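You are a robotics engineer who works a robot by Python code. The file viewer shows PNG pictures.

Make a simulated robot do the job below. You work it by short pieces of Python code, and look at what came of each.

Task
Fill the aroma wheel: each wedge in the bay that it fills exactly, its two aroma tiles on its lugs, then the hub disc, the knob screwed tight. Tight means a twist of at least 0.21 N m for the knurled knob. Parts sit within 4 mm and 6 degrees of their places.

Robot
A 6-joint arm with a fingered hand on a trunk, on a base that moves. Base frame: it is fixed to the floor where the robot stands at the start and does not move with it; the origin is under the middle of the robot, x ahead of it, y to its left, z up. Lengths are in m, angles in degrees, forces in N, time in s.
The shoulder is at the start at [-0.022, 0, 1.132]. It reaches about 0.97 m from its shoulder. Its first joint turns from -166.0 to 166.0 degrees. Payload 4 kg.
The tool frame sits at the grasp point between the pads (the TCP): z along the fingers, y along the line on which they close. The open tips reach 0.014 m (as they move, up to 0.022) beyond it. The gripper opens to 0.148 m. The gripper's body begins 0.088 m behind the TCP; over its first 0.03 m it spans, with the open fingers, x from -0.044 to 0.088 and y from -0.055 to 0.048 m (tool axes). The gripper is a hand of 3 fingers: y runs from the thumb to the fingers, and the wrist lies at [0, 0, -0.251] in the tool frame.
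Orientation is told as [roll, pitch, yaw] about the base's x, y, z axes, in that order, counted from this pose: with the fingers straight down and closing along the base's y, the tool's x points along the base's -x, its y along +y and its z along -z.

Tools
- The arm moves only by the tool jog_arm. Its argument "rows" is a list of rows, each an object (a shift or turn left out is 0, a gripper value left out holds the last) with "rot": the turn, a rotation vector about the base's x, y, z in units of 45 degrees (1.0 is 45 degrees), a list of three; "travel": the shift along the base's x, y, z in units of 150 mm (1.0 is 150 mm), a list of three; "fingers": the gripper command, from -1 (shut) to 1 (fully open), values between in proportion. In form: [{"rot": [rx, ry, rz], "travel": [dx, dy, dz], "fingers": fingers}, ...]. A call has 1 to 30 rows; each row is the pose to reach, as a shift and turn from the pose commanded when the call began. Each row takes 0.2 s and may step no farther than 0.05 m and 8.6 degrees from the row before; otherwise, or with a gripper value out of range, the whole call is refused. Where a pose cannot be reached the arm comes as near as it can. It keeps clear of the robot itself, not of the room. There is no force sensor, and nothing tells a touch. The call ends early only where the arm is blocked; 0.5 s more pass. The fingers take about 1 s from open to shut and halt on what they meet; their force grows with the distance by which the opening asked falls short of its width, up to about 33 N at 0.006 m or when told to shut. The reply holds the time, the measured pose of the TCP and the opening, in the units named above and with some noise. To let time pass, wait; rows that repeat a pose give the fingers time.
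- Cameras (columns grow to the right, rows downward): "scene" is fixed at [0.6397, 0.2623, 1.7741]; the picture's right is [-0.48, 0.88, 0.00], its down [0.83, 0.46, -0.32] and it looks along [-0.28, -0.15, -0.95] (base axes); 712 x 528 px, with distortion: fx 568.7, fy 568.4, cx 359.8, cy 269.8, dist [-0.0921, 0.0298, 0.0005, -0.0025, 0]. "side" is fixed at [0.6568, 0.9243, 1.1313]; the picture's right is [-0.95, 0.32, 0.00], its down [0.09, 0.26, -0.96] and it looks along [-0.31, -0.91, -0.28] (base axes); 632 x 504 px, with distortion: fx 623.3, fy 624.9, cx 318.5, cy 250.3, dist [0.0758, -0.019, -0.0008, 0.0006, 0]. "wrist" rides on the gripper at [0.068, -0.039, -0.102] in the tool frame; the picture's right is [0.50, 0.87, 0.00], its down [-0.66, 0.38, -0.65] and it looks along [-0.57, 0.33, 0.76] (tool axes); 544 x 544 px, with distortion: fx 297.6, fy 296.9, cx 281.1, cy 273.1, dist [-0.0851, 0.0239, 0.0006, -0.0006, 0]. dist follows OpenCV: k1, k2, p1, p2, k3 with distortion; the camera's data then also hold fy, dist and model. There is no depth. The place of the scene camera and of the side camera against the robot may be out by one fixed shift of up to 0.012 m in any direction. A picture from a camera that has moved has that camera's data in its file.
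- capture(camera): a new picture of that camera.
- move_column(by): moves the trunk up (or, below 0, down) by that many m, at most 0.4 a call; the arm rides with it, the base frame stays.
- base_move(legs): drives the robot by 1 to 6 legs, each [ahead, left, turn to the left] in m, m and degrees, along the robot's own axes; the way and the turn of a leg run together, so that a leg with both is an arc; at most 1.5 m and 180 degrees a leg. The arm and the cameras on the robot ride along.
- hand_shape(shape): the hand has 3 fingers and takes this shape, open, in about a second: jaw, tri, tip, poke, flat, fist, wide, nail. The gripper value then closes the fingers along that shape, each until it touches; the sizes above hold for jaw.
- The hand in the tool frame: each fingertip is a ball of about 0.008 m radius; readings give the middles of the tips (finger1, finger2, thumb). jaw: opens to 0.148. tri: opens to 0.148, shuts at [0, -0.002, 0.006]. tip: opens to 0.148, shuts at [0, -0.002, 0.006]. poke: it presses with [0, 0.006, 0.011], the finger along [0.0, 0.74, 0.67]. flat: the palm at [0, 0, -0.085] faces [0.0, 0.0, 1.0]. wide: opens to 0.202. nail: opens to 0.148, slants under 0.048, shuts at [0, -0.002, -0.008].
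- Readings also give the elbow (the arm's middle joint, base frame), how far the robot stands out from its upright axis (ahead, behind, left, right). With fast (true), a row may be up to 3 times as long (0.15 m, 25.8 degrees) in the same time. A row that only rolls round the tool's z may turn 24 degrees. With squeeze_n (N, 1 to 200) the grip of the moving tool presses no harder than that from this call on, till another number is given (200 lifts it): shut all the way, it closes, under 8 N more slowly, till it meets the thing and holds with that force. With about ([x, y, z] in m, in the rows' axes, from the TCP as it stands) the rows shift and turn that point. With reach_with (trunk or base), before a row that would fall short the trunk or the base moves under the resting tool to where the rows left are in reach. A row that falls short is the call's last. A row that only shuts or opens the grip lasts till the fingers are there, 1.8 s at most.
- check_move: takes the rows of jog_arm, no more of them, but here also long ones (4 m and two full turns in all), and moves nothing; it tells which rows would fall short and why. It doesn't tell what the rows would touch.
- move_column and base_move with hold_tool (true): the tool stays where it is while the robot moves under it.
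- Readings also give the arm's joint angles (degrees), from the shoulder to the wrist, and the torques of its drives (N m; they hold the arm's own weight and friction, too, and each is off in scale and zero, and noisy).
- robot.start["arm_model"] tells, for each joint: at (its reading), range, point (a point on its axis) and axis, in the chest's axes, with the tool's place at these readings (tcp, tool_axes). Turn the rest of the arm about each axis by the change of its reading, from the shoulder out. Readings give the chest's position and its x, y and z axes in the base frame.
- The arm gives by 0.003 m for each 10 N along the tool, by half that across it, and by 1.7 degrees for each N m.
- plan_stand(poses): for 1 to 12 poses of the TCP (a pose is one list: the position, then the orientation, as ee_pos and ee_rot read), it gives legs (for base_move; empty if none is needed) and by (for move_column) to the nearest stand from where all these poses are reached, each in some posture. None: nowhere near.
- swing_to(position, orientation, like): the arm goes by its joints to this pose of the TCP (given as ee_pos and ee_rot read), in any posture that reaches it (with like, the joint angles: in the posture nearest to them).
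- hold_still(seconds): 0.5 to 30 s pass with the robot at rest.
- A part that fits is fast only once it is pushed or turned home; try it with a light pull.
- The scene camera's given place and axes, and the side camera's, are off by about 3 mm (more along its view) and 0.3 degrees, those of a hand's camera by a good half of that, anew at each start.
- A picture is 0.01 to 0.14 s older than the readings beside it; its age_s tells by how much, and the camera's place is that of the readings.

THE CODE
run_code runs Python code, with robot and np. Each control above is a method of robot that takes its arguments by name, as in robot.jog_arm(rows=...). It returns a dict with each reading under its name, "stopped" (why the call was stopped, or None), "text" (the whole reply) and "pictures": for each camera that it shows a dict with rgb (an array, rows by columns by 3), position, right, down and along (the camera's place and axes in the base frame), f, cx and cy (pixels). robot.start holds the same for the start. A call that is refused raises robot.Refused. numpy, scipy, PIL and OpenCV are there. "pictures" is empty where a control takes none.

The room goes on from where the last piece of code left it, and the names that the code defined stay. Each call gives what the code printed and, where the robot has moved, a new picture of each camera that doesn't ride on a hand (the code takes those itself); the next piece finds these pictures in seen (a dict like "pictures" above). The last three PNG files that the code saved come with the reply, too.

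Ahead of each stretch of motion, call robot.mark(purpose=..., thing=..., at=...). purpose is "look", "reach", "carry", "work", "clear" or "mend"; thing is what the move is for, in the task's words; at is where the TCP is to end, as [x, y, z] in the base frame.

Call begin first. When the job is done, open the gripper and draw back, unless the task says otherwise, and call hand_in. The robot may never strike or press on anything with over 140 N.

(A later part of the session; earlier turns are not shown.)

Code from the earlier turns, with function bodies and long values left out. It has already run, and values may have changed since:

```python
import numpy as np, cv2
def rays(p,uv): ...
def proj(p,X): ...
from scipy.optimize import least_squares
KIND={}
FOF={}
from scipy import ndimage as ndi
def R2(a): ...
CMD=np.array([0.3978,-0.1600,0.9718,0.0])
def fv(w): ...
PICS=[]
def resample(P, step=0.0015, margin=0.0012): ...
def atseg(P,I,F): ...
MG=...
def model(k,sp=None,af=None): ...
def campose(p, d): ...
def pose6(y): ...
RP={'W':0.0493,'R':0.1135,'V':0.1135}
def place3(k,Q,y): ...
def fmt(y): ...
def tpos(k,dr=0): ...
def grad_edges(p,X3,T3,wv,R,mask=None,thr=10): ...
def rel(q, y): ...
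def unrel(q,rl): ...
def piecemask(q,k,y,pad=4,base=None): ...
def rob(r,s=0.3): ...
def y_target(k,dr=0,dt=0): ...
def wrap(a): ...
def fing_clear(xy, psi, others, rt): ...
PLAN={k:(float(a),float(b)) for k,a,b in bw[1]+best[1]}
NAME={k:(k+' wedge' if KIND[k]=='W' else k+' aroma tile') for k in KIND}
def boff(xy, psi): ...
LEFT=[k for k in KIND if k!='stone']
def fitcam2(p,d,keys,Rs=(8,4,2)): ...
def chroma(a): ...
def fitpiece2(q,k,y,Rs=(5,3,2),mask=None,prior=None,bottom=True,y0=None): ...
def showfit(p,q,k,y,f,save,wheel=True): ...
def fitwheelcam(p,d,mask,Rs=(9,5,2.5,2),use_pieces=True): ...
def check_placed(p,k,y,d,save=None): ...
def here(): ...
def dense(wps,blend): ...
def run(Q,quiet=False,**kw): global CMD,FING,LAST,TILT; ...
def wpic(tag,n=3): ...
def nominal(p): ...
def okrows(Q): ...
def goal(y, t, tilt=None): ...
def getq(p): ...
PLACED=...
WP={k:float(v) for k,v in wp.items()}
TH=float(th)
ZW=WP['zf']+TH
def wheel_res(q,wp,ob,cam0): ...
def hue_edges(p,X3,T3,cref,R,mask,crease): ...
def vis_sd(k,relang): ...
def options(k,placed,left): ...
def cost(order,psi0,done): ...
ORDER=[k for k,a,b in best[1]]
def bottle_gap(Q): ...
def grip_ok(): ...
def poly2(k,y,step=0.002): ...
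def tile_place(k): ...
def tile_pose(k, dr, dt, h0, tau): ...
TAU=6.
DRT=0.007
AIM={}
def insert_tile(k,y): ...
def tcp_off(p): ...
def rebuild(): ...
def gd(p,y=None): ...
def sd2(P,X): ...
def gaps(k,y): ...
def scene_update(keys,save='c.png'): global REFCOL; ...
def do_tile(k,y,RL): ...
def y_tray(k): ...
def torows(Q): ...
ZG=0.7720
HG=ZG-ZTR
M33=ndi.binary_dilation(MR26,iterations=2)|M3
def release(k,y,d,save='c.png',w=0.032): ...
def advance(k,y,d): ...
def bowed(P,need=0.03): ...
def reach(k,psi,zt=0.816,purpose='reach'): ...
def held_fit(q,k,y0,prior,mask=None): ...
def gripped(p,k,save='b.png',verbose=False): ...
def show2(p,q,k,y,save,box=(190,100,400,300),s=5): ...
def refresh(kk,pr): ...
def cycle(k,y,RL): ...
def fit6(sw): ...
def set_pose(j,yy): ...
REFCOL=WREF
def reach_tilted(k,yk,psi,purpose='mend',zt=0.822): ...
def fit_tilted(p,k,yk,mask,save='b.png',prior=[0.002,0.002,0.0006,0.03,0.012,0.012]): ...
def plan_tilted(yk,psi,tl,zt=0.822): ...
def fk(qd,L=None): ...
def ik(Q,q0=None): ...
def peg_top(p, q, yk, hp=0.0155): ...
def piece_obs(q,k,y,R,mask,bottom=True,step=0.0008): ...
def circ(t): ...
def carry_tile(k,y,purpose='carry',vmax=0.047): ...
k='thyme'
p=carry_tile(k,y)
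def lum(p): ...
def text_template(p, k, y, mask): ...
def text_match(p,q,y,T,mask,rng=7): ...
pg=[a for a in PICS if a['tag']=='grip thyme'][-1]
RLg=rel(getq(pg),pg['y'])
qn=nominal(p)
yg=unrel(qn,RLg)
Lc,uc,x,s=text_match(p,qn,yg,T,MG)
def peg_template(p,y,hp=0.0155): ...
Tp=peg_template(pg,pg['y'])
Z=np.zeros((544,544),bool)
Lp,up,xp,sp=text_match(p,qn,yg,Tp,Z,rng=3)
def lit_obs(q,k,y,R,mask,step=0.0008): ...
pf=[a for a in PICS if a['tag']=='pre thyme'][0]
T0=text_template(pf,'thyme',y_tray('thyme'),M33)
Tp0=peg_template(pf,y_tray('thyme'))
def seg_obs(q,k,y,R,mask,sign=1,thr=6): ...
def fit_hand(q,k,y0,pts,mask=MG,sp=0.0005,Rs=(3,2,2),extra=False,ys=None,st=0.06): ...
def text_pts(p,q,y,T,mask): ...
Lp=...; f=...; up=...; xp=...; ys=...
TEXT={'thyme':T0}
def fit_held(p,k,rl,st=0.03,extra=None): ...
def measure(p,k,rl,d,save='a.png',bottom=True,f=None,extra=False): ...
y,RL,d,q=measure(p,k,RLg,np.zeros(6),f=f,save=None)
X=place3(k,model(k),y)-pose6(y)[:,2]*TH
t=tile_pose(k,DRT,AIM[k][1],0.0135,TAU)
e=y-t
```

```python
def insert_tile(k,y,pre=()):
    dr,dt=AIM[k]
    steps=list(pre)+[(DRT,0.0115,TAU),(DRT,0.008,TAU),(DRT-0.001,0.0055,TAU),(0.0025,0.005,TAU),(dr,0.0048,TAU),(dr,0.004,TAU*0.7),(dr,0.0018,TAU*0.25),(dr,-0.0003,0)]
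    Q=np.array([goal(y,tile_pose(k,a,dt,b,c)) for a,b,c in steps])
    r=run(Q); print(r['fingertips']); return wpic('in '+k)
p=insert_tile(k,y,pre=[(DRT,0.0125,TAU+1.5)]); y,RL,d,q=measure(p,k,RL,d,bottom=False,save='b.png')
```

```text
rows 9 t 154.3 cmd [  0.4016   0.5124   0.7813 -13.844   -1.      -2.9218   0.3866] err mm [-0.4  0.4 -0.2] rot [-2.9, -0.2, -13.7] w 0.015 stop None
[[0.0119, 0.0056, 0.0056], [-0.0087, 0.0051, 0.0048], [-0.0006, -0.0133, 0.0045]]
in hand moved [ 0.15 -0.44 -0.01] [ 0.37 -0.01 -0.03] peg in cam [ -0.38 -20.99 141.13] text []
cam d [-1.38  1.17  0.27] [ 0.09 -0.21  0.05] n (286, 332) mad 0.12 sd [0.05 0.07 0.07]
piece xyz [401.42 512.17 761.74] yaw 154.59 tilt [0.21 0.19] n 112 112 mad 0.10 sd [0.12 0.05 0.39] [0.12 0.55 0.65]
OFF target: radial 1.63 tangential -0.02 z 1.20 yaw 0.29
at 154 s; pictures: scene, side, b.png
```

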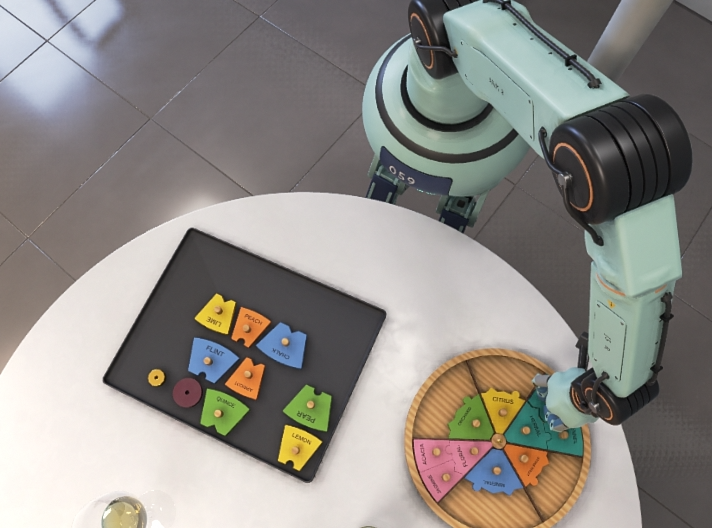

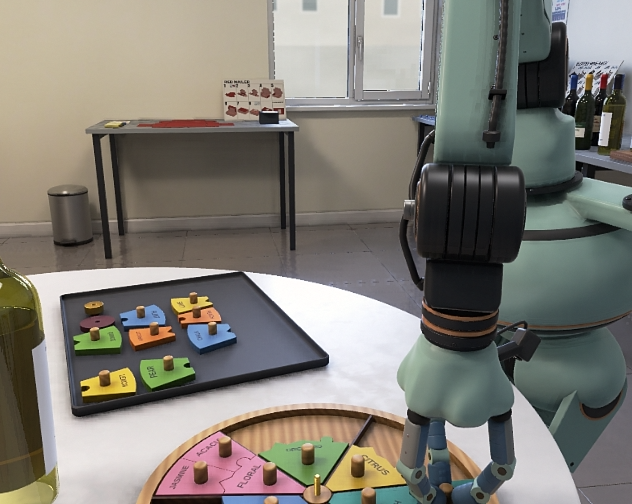

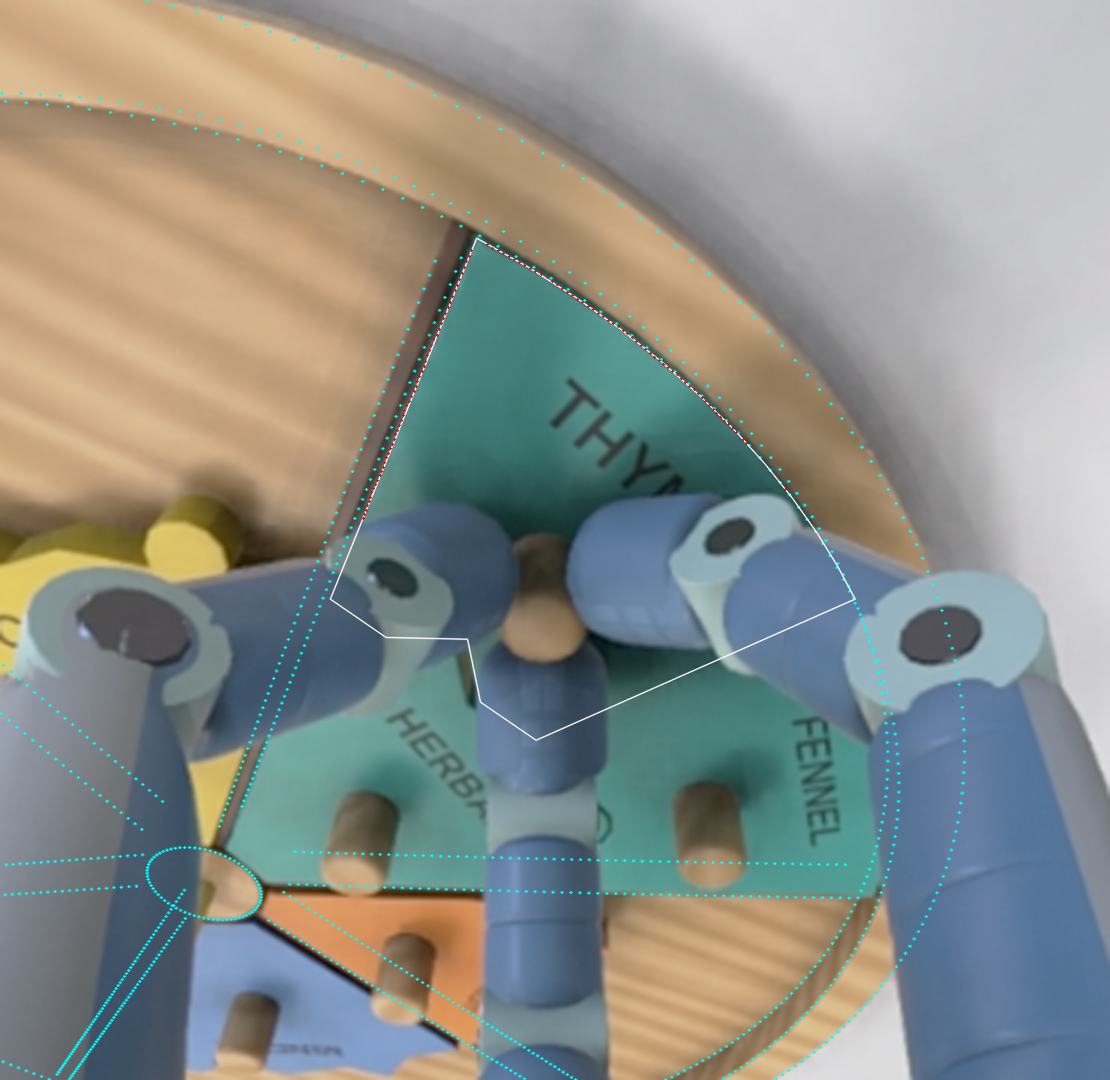

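```python
def release(k,y,d,save='c.png',w=0.032,nudge=True):
    Q=[]; t=y_target(k); er=R2(t[3]).T@(y-t)[:2]; G=here()
    if nudge and (er[0]>AIM[k][0]+0.0012 or y[2]-ZW>0.0012):
        G[:2]-=R2(t[3])@[max(er[0]-AIM[k][0]-0.0005,0),0]; G[2]-=max(y[2]-ZW-0.0002,0); Q=[G.copy()]; y=y.copy(); y[:3]+=G[:3]-here()[:3]; print('nudge',np.round((G-here())[:3]*1000,1))
        run(Q)
    robot.mark(purpose='clear',thing=NAME[k],at=[float(CMD[0]),float(CMD[1]),0.816])
    G=here(); G[4]=fv(w)
    r=run([G]); print(r['fingertips']); tips=np.array(r['fingertips'])
    assert np.hypot(tips[:,0],tips[:,1]).min()>0.017
    return check_placed(wpic('rel '+k),k,y,d,save)
f,f6=release(k,y,d,save='a.png'); refresh('herbal',PICS[-1])
```

```text
nudge [ 1.8 -0.9 -1. ]
rows 1 t 154.9 cmd [  0.4034   0.5115   0.7804 -13.844   -1.      -2.9218   0.3866] err mm [ 0.2 -0.5  0.1] rot [-2.9, -0.2, -13.7] w 0.015 stop None
rows 1 t 156.2 cmd [  0.4034   0.5115   0.7804 -13.844   -0.5676  -2.9218   0.3866] err mm [ 0.4 -0.5  0.1] rot [-2.9, -0.2, -13.7] w 0.0311 stop None
[[0.0206, 0.0114, 0.0064], [-0.0194, 0.0121, 0.0063], [0.0003, -0.0236, 0.0057]]
PLACED thyme radial -0.72 tangential 0.13 yaw -0.04 mad 0.12 112 112 | free z 0.53 tilt [0.5  1.06] cam d [-0.68  0.52  0.36]
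refresh herbal [-0.87 -0.  ] 0.23 was [-0.83  0.03] 0.2 100 100 True
at 156 s; pictures: scene, side, a.png
```

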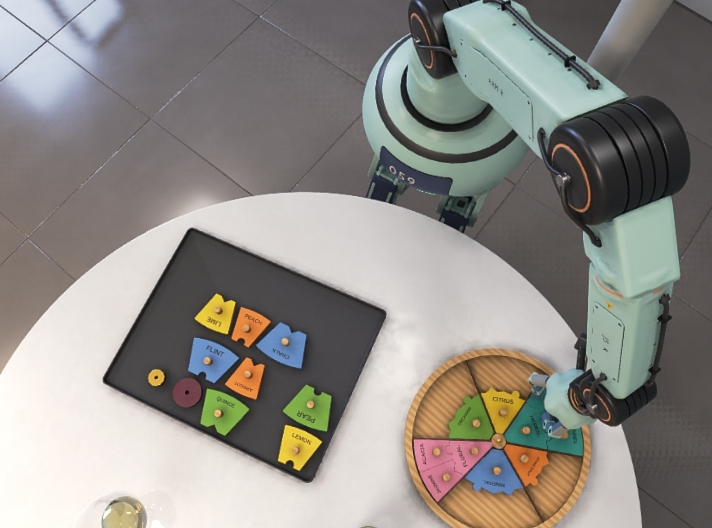

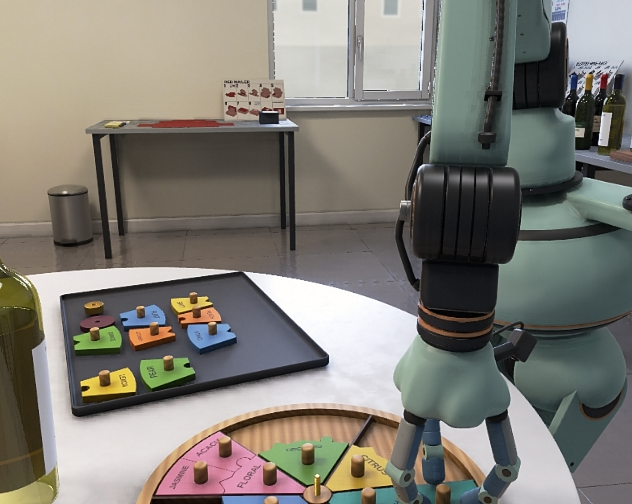

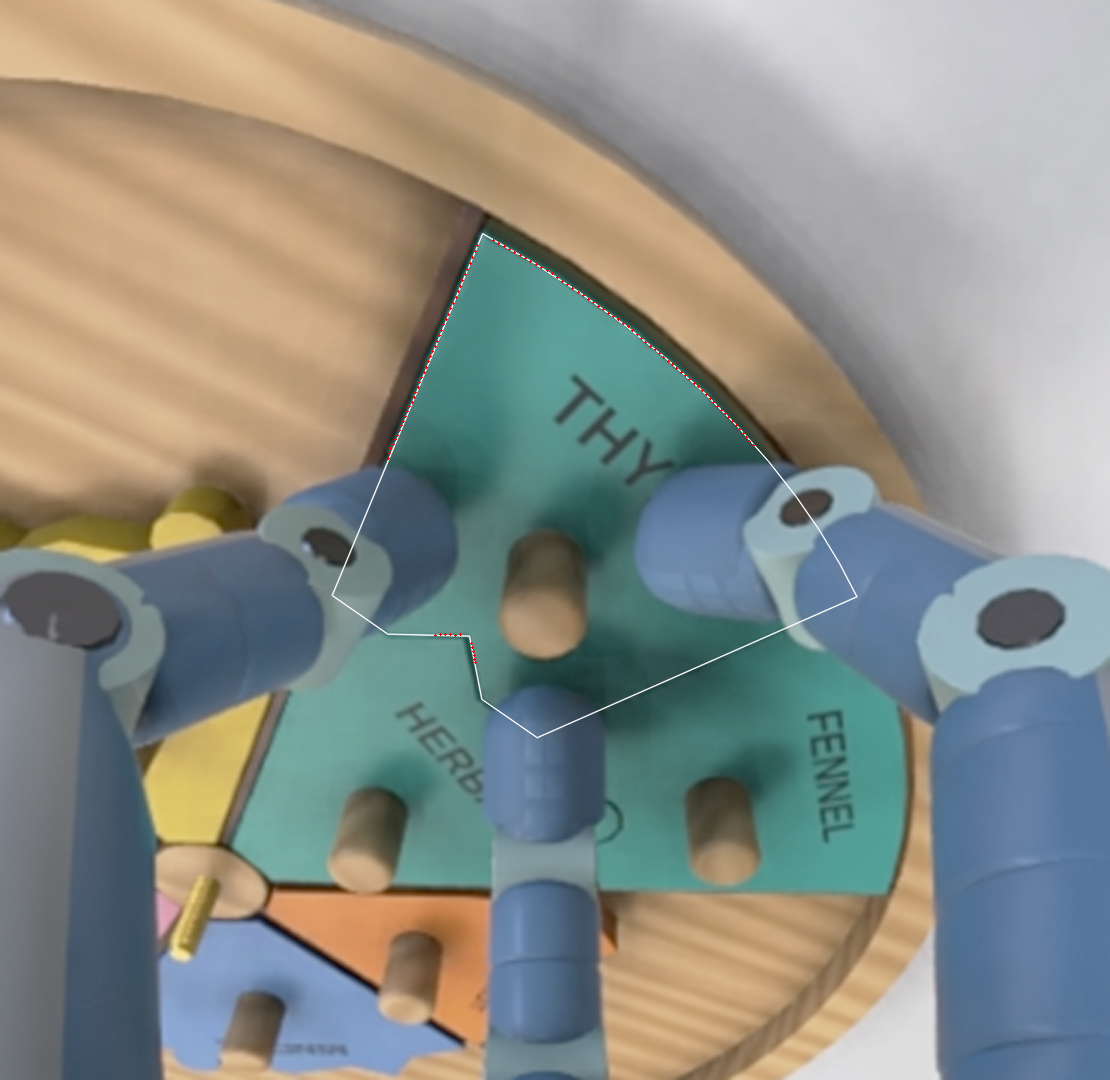

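```python
GW=-1; SQ=8
def grip_ok():
    c,R=circ(LAST['fingertips']); return 11.2<R<13.3 and np.linalg.norm(c)<3.6
def gripped(p,k,save='b.png'):
    pf=[a for a in PICS if a['tag']=='pre '+k][-1]; TEXT[k]=text_template(pf,k,y_tray(k),M33)
    qn=nominal(p); others=[j for j in LEFT if j!=k]; d=np.zeros(6)
    try:
        qn['mask']=MG|piecemask(qn,k,y_tray(k),pad=5)
        d,n,m=fitcam2(qn,np.zeros(6),others); print('tray cam d',np.round(d[:3]*1000,2),np.round(np.degrees(d[3:]),2),'n',n,'mad %.2f'%m)
    except Exception as e: print('no tray fit',e); n=0; m=1
    good=n>150 and m<0.2
    if not good: d=pf.get('dd',np.zeros(6))*0.6
    q=campose(qn,d); p['d']=d; p['q']={a:q[a] for a in ('position','right','down','along')}
    y0=y_tray(k); ys=y0.copy(); ys[:2]=unrel(q,(np.eye(3),np.array([-0.0004,-0.0197,0.1415])))[:2]
    pr=[1,1,0.0003 if good else 0.0007,1,0.004,0.004]
    fs=held_fit(q,k,ys,pr); f=fs[0]
    if TEXT[k] is not None:
        try:
            Lc,uc,x,sc=text_match(p,q,f['y'],TEXT[k],MG); print('text',len(TEXT[k][0]),np.round(x,2),round(sc,2))
            if sc>0.85 and np.abs(x[:2]).max()>0.8:
                ys=f['y'].copy(); ys[:2]=least_squares(lambda a:proj(q,(pose6(ys)@Lc+np.r_[a,ys[2]])[None])[0]-uc,ys[:2],x_scale=1e-3).x
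                f=fitpiece2(q,k,ys,Rs=(2,1.5),mask=MG,prior=pr); print('refit by text',np.round(text_match(p,q,f['y'],TEXT[k],MG)[2],2))
        except Exception as e: print('text',e)
    else: print('no text')
    y=f['y']; rl=rel(q,y)
    print('grip',k,fmt(y),'moved',np.round((y-y0)[:3]*1000,2),'turned %.2f'%wrap(np.degrees(y[3]-y0[3])),f['inl'],f['n'],'mad %.2f'%f['mad'],'peg in cam',np.round(rl[1]*1000,2),'even grip:',grip_ok(),circ(LAST['fingertips']))
    p['y']=y; p['k']=k; rebuild(); show2(p,q,k,y,save,box=(160,70,420,340),s=4)
    p2=dict(p); p2.pop('b'); return unrel(nominal(p2),rl),rl
k='lemon'; p=reach(k,PLAN[k][0]); y,RL=gripped(p,k); o=scene_update(['herbal','fennel','thyme'])
```

```text
rows 14 t 159.3 cmd [ 0.6841  0.1617  0.782  -5.     -0.5676  0.      0.    ] err mm [-0.5 -1.3 -0.4] rot [-0.3, 0.0, -5.4] w 0.0307 stop None
[[0.0206, 0.0114, 0.0064], [-0.0216, 0.0123, 0.0061], [0.0003, -0.0236, 0.0057]]
pre: off [ 1.41 -2.65  0.32] pred [ 1.41 -1.47  0.  ] n 229 mad 0.16 piece moved [-0.09  0.12 -0.01] 230 232
rows 3 t 161.4 cmd [ 0.684   0.1627  0.7718 -5.     -1.      0.      0.    ] err mm [-0.3 -1.4  0.5] rot [-0.3, -0.1, -5.4] w 0.0073 stop None
[[0.0108, 0.0061, 0.006], [-0.0109, 0.0059, 0.0059], [-0.0001, -0.0109, 0.0054]]
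tray cam d [-0.24 -1.02 -0.3 ] [ 0.39 -0.   -0.2 ] n 145 mad 0.10
text 917 [ 0.07  0.03 -0.  ] 0.99
grip lemon xyz [685.99 163.62 752.09] yaw 186.49 tilt [ 0.17 -0.65] moved [0.59 3.28 0.43] turned 1.86 235 235 mad 0.13 peg in cam [  1.06 -19.15 142.05] even grip: True (array([-0.,  1.]), 11.9)
scene herbal radial -1.88 tangential 0.11 yaw -0.24 31 33
scene fennel radial -0.75 tangential -0.90 yaw 0.72 95 99
scene thyme radial -1.51 tangential 0.14 yaw 0.02 97 97
at 161 s; pictures: scene, side, b.png, c.png
```

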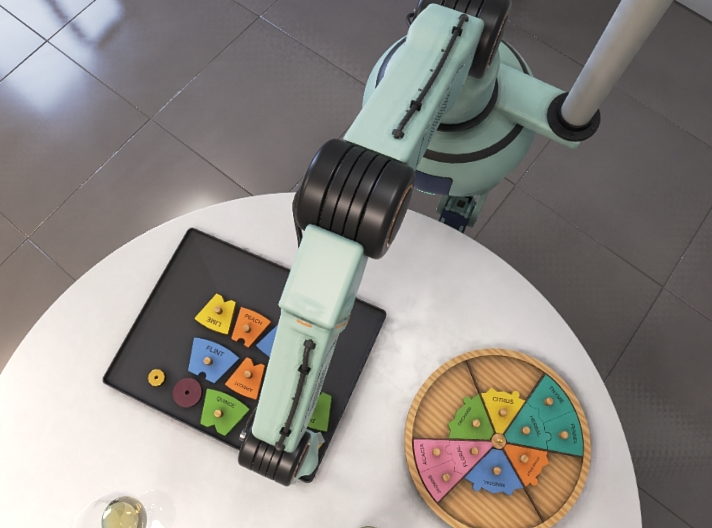

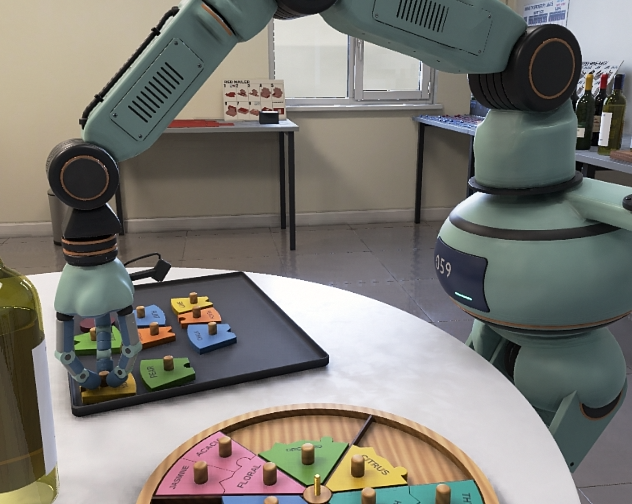

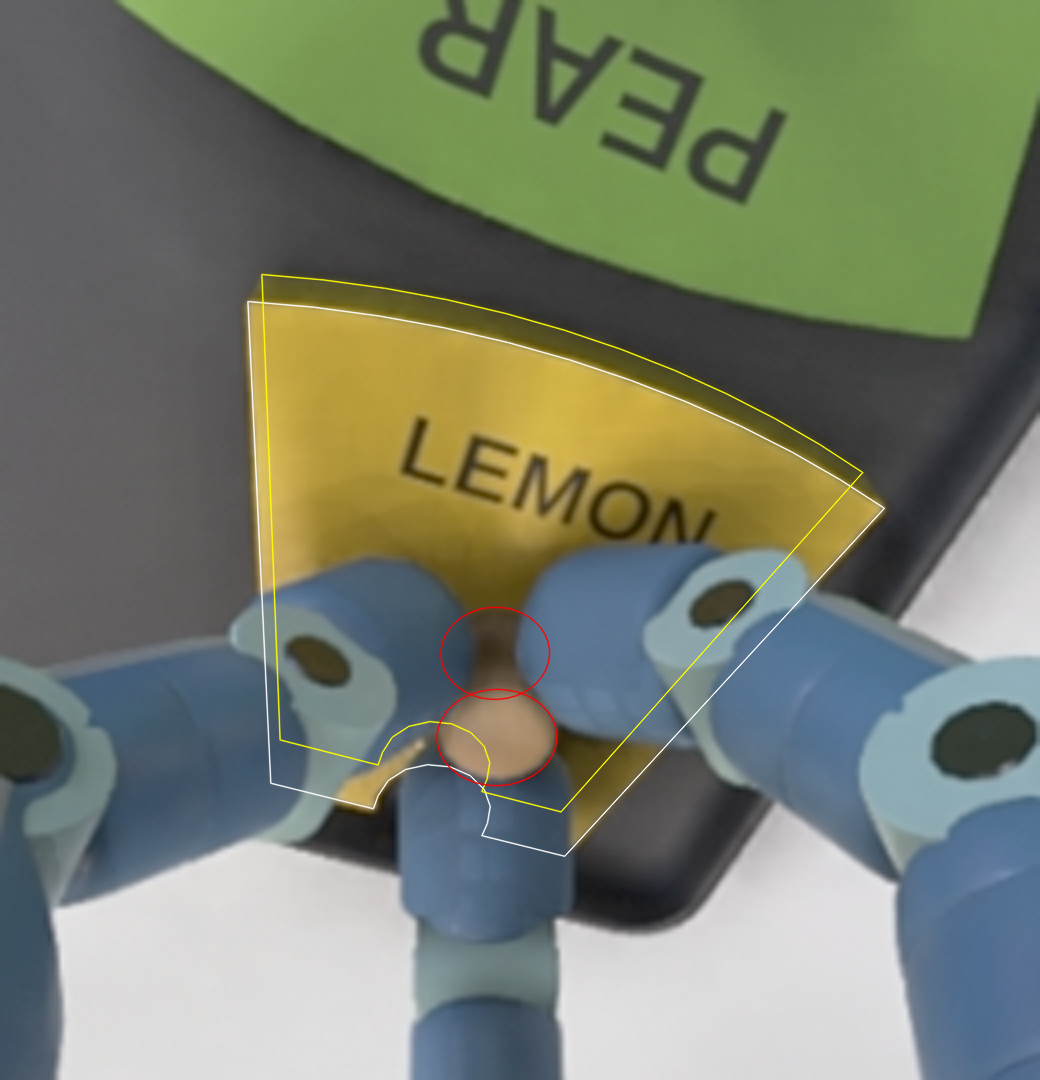

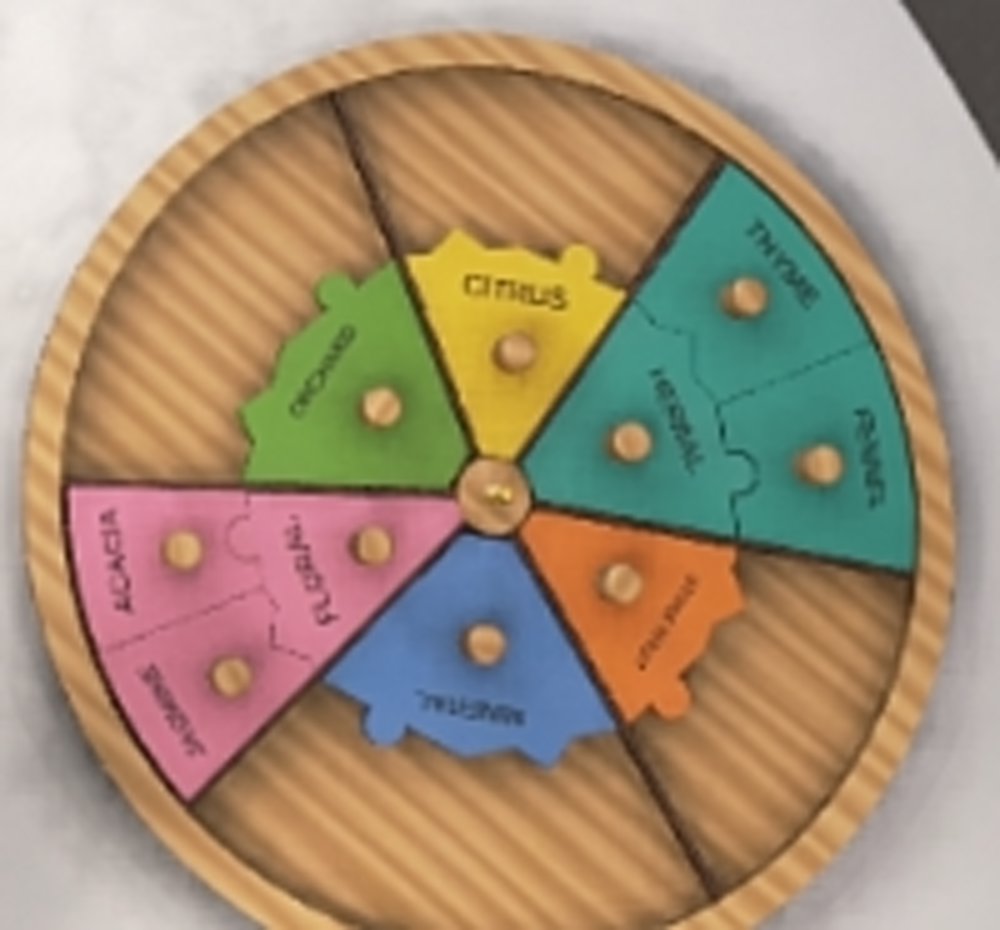

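```python
def carry_tile(k,y,purpose='carry'):
    dr,dt=tile_place(k); AIM[k]=(dr,dt); h=here()
    G=goal(y,tile_pose(k,DRT,dt,0.0135,TAU)); G[3]+=360*round((PLAN[k][1]-G[3])/360); G[:2]-=boff(G[:2],G[3])-boff(h[:2],h[3])
    z1=max(ZG+0.047,h[2]+0.043); z2=G[2]+0.027
    top=np.r_[h[:2],z1,h[3:]]
    if np.abs(y[4:6]).max()>0.05: top[5:]=h[5:]-0.8*np.degrees(y[4:6])
    wps=[h,top,np.r_[G[:2],z2,G[3:]],G]; bl=[(0.019,0.05),(0.04,0.022)]
    Q=bowed(dense(wps,bl)); okrows(Q)
    fin=y_target(k); robot.mark(purpose=purpose,thing=NAME[k],at=[float(fin[0]),float(fin[1]),float(ZW+HG)])
    r=run(Q); print(r['fingertips'],circ(r['fingertips']),'bottle gap %.3f'%bottle_gap(Q))
    if circ(r['fingertips'])[1]<10: raise RuntimeError('dropped')
    if k in LEFT: LEFT.remove(k)
    return wpic('hover '+k)
def do_tile(k,y,RL):
    p=carry_tile(k,y); y,RL,d,q=measure(p,k,RL,np.zeros(6)); rebuild(); f=p['fit']
    t=tile_pose(k,DRT,AIM[k][1],0.0135,TAU); e=y-t; print('vs hover aim',np.round(e[:3]*1000,2),np.round(wrap(np.degrees(e[3:])),2))
    print('finger gap mm %.1f'%(fing_clear(tpos(k),CMD[3],[(v[:2],0.0065) for v in PLACED.values()],0.023)*1000))
    if np.linalg.norm(e[:3])>0.0045 or np.abs(wrap(np.degrees(e[3:]))).max()>3.5 or f['inl']<0.88*f['n'] or f['inl']<60 or (len(f['pts'])==0): print('CHECK'); return p,y,RL,d,False
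    p=insert_tile(k,y); y,RL,d,q=measure(p,k,RL,d,bottom=False,save='b.png')
    e=y-y_target(k)
    return p,y,RL,d,(e[2]<0.0022 and np.abs(y[4:]).max()<0.035 and np.linalg.norm(e[:2])<0.003)
def finish(k,y,RL,d):
    f,f6=release(k,y,d,save='a.png'); e=f['y']-y_target(k); refresh(FOF[k],PICS[-1])
    assert np.linalg.norm(e[:2])<0.0025
    if k==ORDER[-1]: return k,PICS[-1],y,RL,d
    nk=ORDER[ORDER.index(k)+1]; p=reach(nk,PLAN[nk][0]); yy,rl=gripped(p,nk); scene_update([j for j in PLACED if FOF[j]==FOF[k]])
    return nk,p,yy,rl,d
def cycle(k,y,RL):
    assert grip_ok()
    p,y,RL,d,ok=do_tile(k,y,RL)
    if not ok: print('STOP'); return k,p,y,RL,d
    return finish(k,y,RL,d)
k,p,y,RL,d=cycle(k,y,RL)
```

```text
aim lemon dr -0.90 dt 0.00 {'wedge': 0.54, 'mate': 0.48, 'rib': 0.52, 'rim': 2.25}
rows 14 t 164.6 cmd [ 0.386   0.4521  0.7965 -7.1921 -1.     -0.5916  6.6381] err mm [-1.1 -2.  -0.2] rot [-1.4, 6.4, -7.2] w 0.0073 stop None
[[0.0108, 0.0061, 0.006], [-0.0109, 0.0059, 0.0059], [-0.0001, -0.0109, 0.0054]] (array([-0.,  1.]), 11.9) bottle gap 0.061
in hand moved [0.15 0.11 0.18] [ 0.04 -0.46 -0.45] peg in cam [  1.11 -18.89 142.  ] text [0.99, 0.99]
cam d [-1.2  -0.71 -0.26] [-0.02 -0.51  0.23] n (306, 367) mad 0.12 sd [0.07 0.1  0.1 ]
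piece xyz [385.8  452.84 777.33] yaw -175.43 tilt [-0.96  5.02] n 145 144 mad 0.08 sd [0.05 0.06 0.23] [0.12 0.35 0.33]
OFF target: radial 6.22 tangential 0.41 z 16.79 yaw 0.27
vs hover aim [-0.02 -0.41  0.43] [ 0.27 -0.51 -0.96]
finger gap mm 21.5
rows 8 t 166.7 cmd [ 0.3914  0.4527  0.7795 -7.4294 -1.      0.3721  1.6176] err mm [-1.4 -2.2  2.5] rot [0.1, 1.5, -7.2] w 0.0079 stop None
[[0.0112, 0.0049, 0.0055], [-0.0111, 0.0045, 0.0062], [-0.0008, -0.0098, 0.0051]]
in hand moved [ 0.33  0.54 -0.4 ] [-0.01 -0.52 -0.17] peg in cam [  1.47 -18.76 142.64] text []
cam d [-1.85 -1.09  0.51] [ 0.01 -0.51  0.13] n (308, 389) mad 0.13 sd [0.05 0.08 0.07]
piece xyz [392.56 453.88 760.75] yaw -175.80 tilt [-0.46 -0.16] n 146 142 mad 0.10 sd [0.07 0.05 0.23] [0.16 0.42 0.29]
OFF target: radial -0.60 tangential -0.11 z 0.21 yaw -0.11
rows 1 t 167.8 cmd [ 0.3914  0.4527  0.7795 -7.4294 -0.5676  0.3721  1.6176] err mm [-0.5 -1.9 -0.2] rot [0.1, 1.5, -7.2] w 0.0317 stop None
[[0.0213, 0.0119, 0.0058], [-0.0206, 0.0122, 0.0056], [0.0007, -0.0239, 0.0064]]
PLACED lemon radial -0.58 tangential -0.10 yaw 0.02 mad 0.11 129 141 | free z -0.57 tilt [0.77 0.03] cam d [-1.88 -0.21 -0.06]
refresh citrus [-0.97  0.09] -360.0 was [-1.    0.07] -359.99 126 126 True
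rows 17 t 171.7 cmd [ 0.5378 -0.0906  0.782  10.     -0.5676  0.      0.    ] err mm [ 1.2 -1.8 -0.3] rot [-0.1, 0.1, 9.7] w 0.0317 stop None
[[0.0213, 0.0119, 0.0058], [-0.0206, 0.0122, 0.0056], [0.0007, -0.0239, 0.0064]]
pre: off [ 2.   -2.29 -0.14] pred [ 0.71 -1.96  0.  ] n 436 mad 0.13 piece moved [ 0.22  0.1  -0.28] 157 157
rows 3 t 173.7 cmd [ 0.5371 -0.0903  0.7721 10.     -1.      0.      0.    ] err mm [-1.7 -1.  -0.4] rot [-0.1, 0.1, 9.7] w 0.0093 stop None
[[0.0107, 0.0057, 0.0057], [-0.0104, 0.0065, 0.0057], [0.0002, -0.0125, 0.0043]]
tray cam d [-0.31 -1.03 -0.43] [ 0.18 -0.29 -0.04] n 431 mad 0.16
text 160 [-0.06  0.69 -1.01] 1.0
grip lime xyz [538.4  -91.73 751.54] yaw 4.79 tilt [0.21 0.2 ] moved [-0.35  0.76 -0.11] turned 0.20 185 191 mad 0.10 peg in cam [ -0.12 -20.16 142.37] even grip: True (array([-0.1, -0.2]), 12.3)
scene citrus radial -1.14 tangential 0.15 yaw -0.08 122 122
scene lemon radial -1.40 tangential -0.01 yaw 0.05 160 160
at 174 s; pictures: scene, side, a.png, b.png, c.png
```

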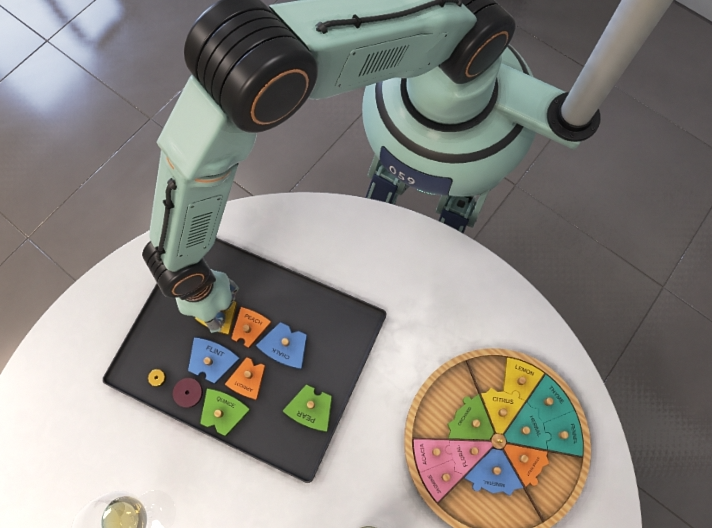

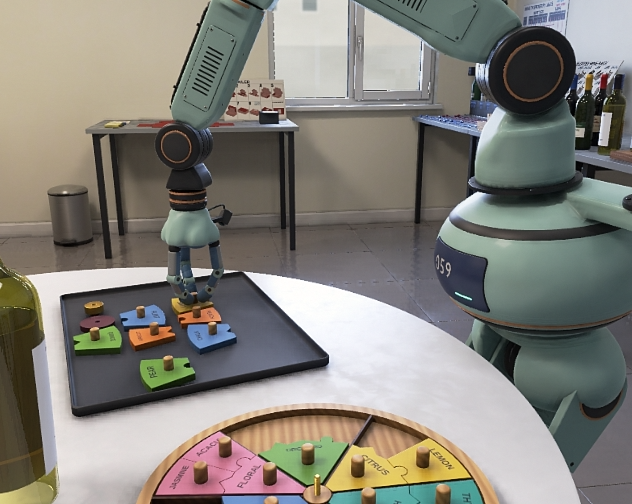

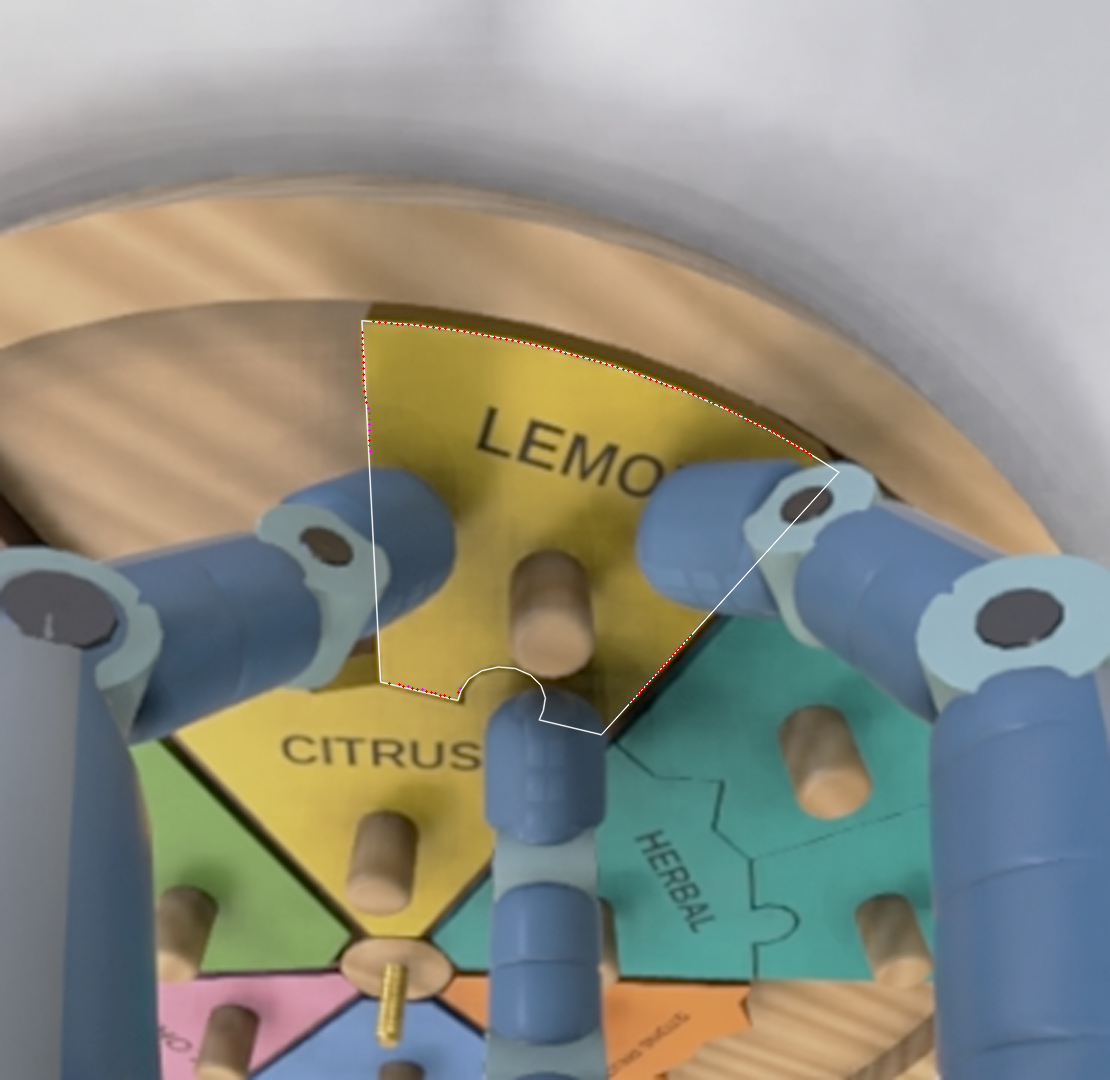

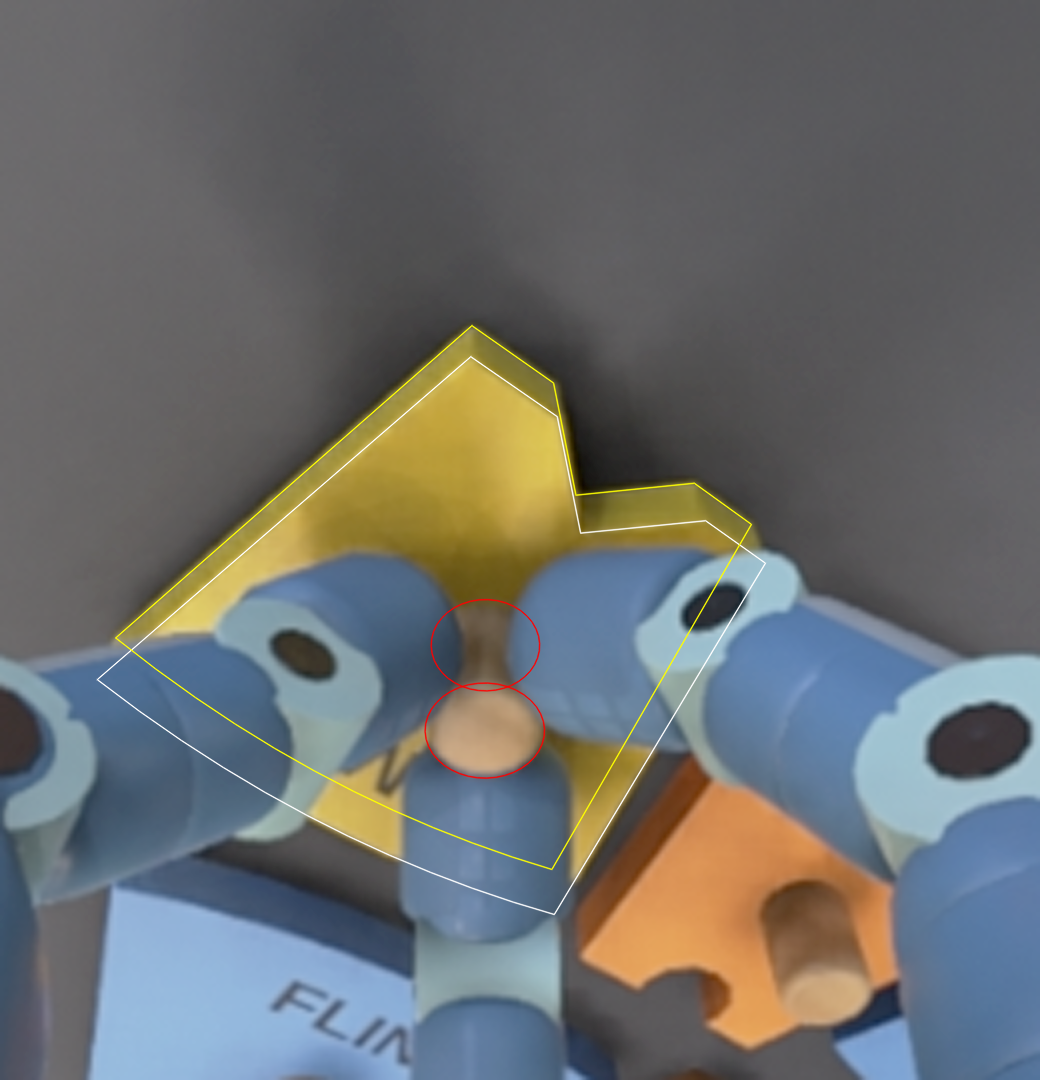

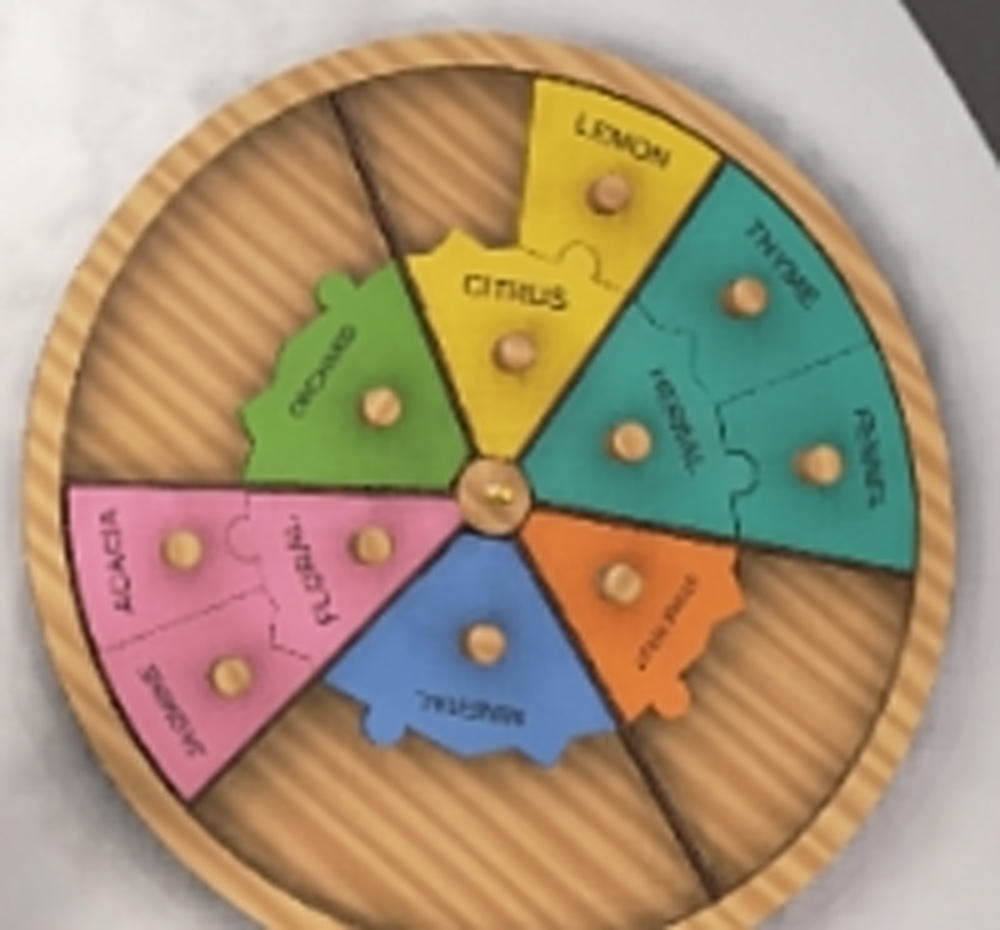

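```python
TEXT['lime']=None
k,p,y,RL,d=cycle(k,y,RL)
show2(p,getq(p),k,y,'b.png',box=(160,70,420,340),s=4)
```

```text
aim lime dr -0.90 dt 0.10 {'wedge': 0.53, 'mate': 0.52, 'rib': 0.43, 'rim': 2.23}
rows 24 t 178.9 cmd [   0.4052    0.398     0.7973 -142.0324   -1.       -3.4502    5.4902] err mm [-0.3  0.1 -1.4] rot [-0.9, -6.3, -142.0] w 0.0094 stop None
[[0.0107, 0.0057, 0.0057], [-0.0104, 0.0065, 0.0057], [0.0002, -0.0125, 0.0043]] (array([-0.1, -0.2]), 12.3) bottle gap 0.190
in hand moved [ 0.18 -0.05  0.14] [-1.08  0.24  0.18] peg in cam [  0.06 -20.06 142.25] text []
cam d [0.77 0.13 0.07] [0.17 0.16 0.07] n (155, 286) mad 0.14 sd [0.09 0.07 0.05]
piece xyz [405.34 397.67 776.99] yaw -148.19 tilt [-2.85  5.37] n 131 129 mad 0.08 sd [0.12 0.13 0.37] [0.17 0.68 0.45]
OFF target: radial 5.37 tangential 0.19 z 16.45 yaw -0.99
vs hover aim [0.72 0.36 0.1 ] [-0.99  0.4   0.33]
finger gap mm 6.5
CHECK
STOP
at 179 s; pictures: scene, side, a.png, b.png
```

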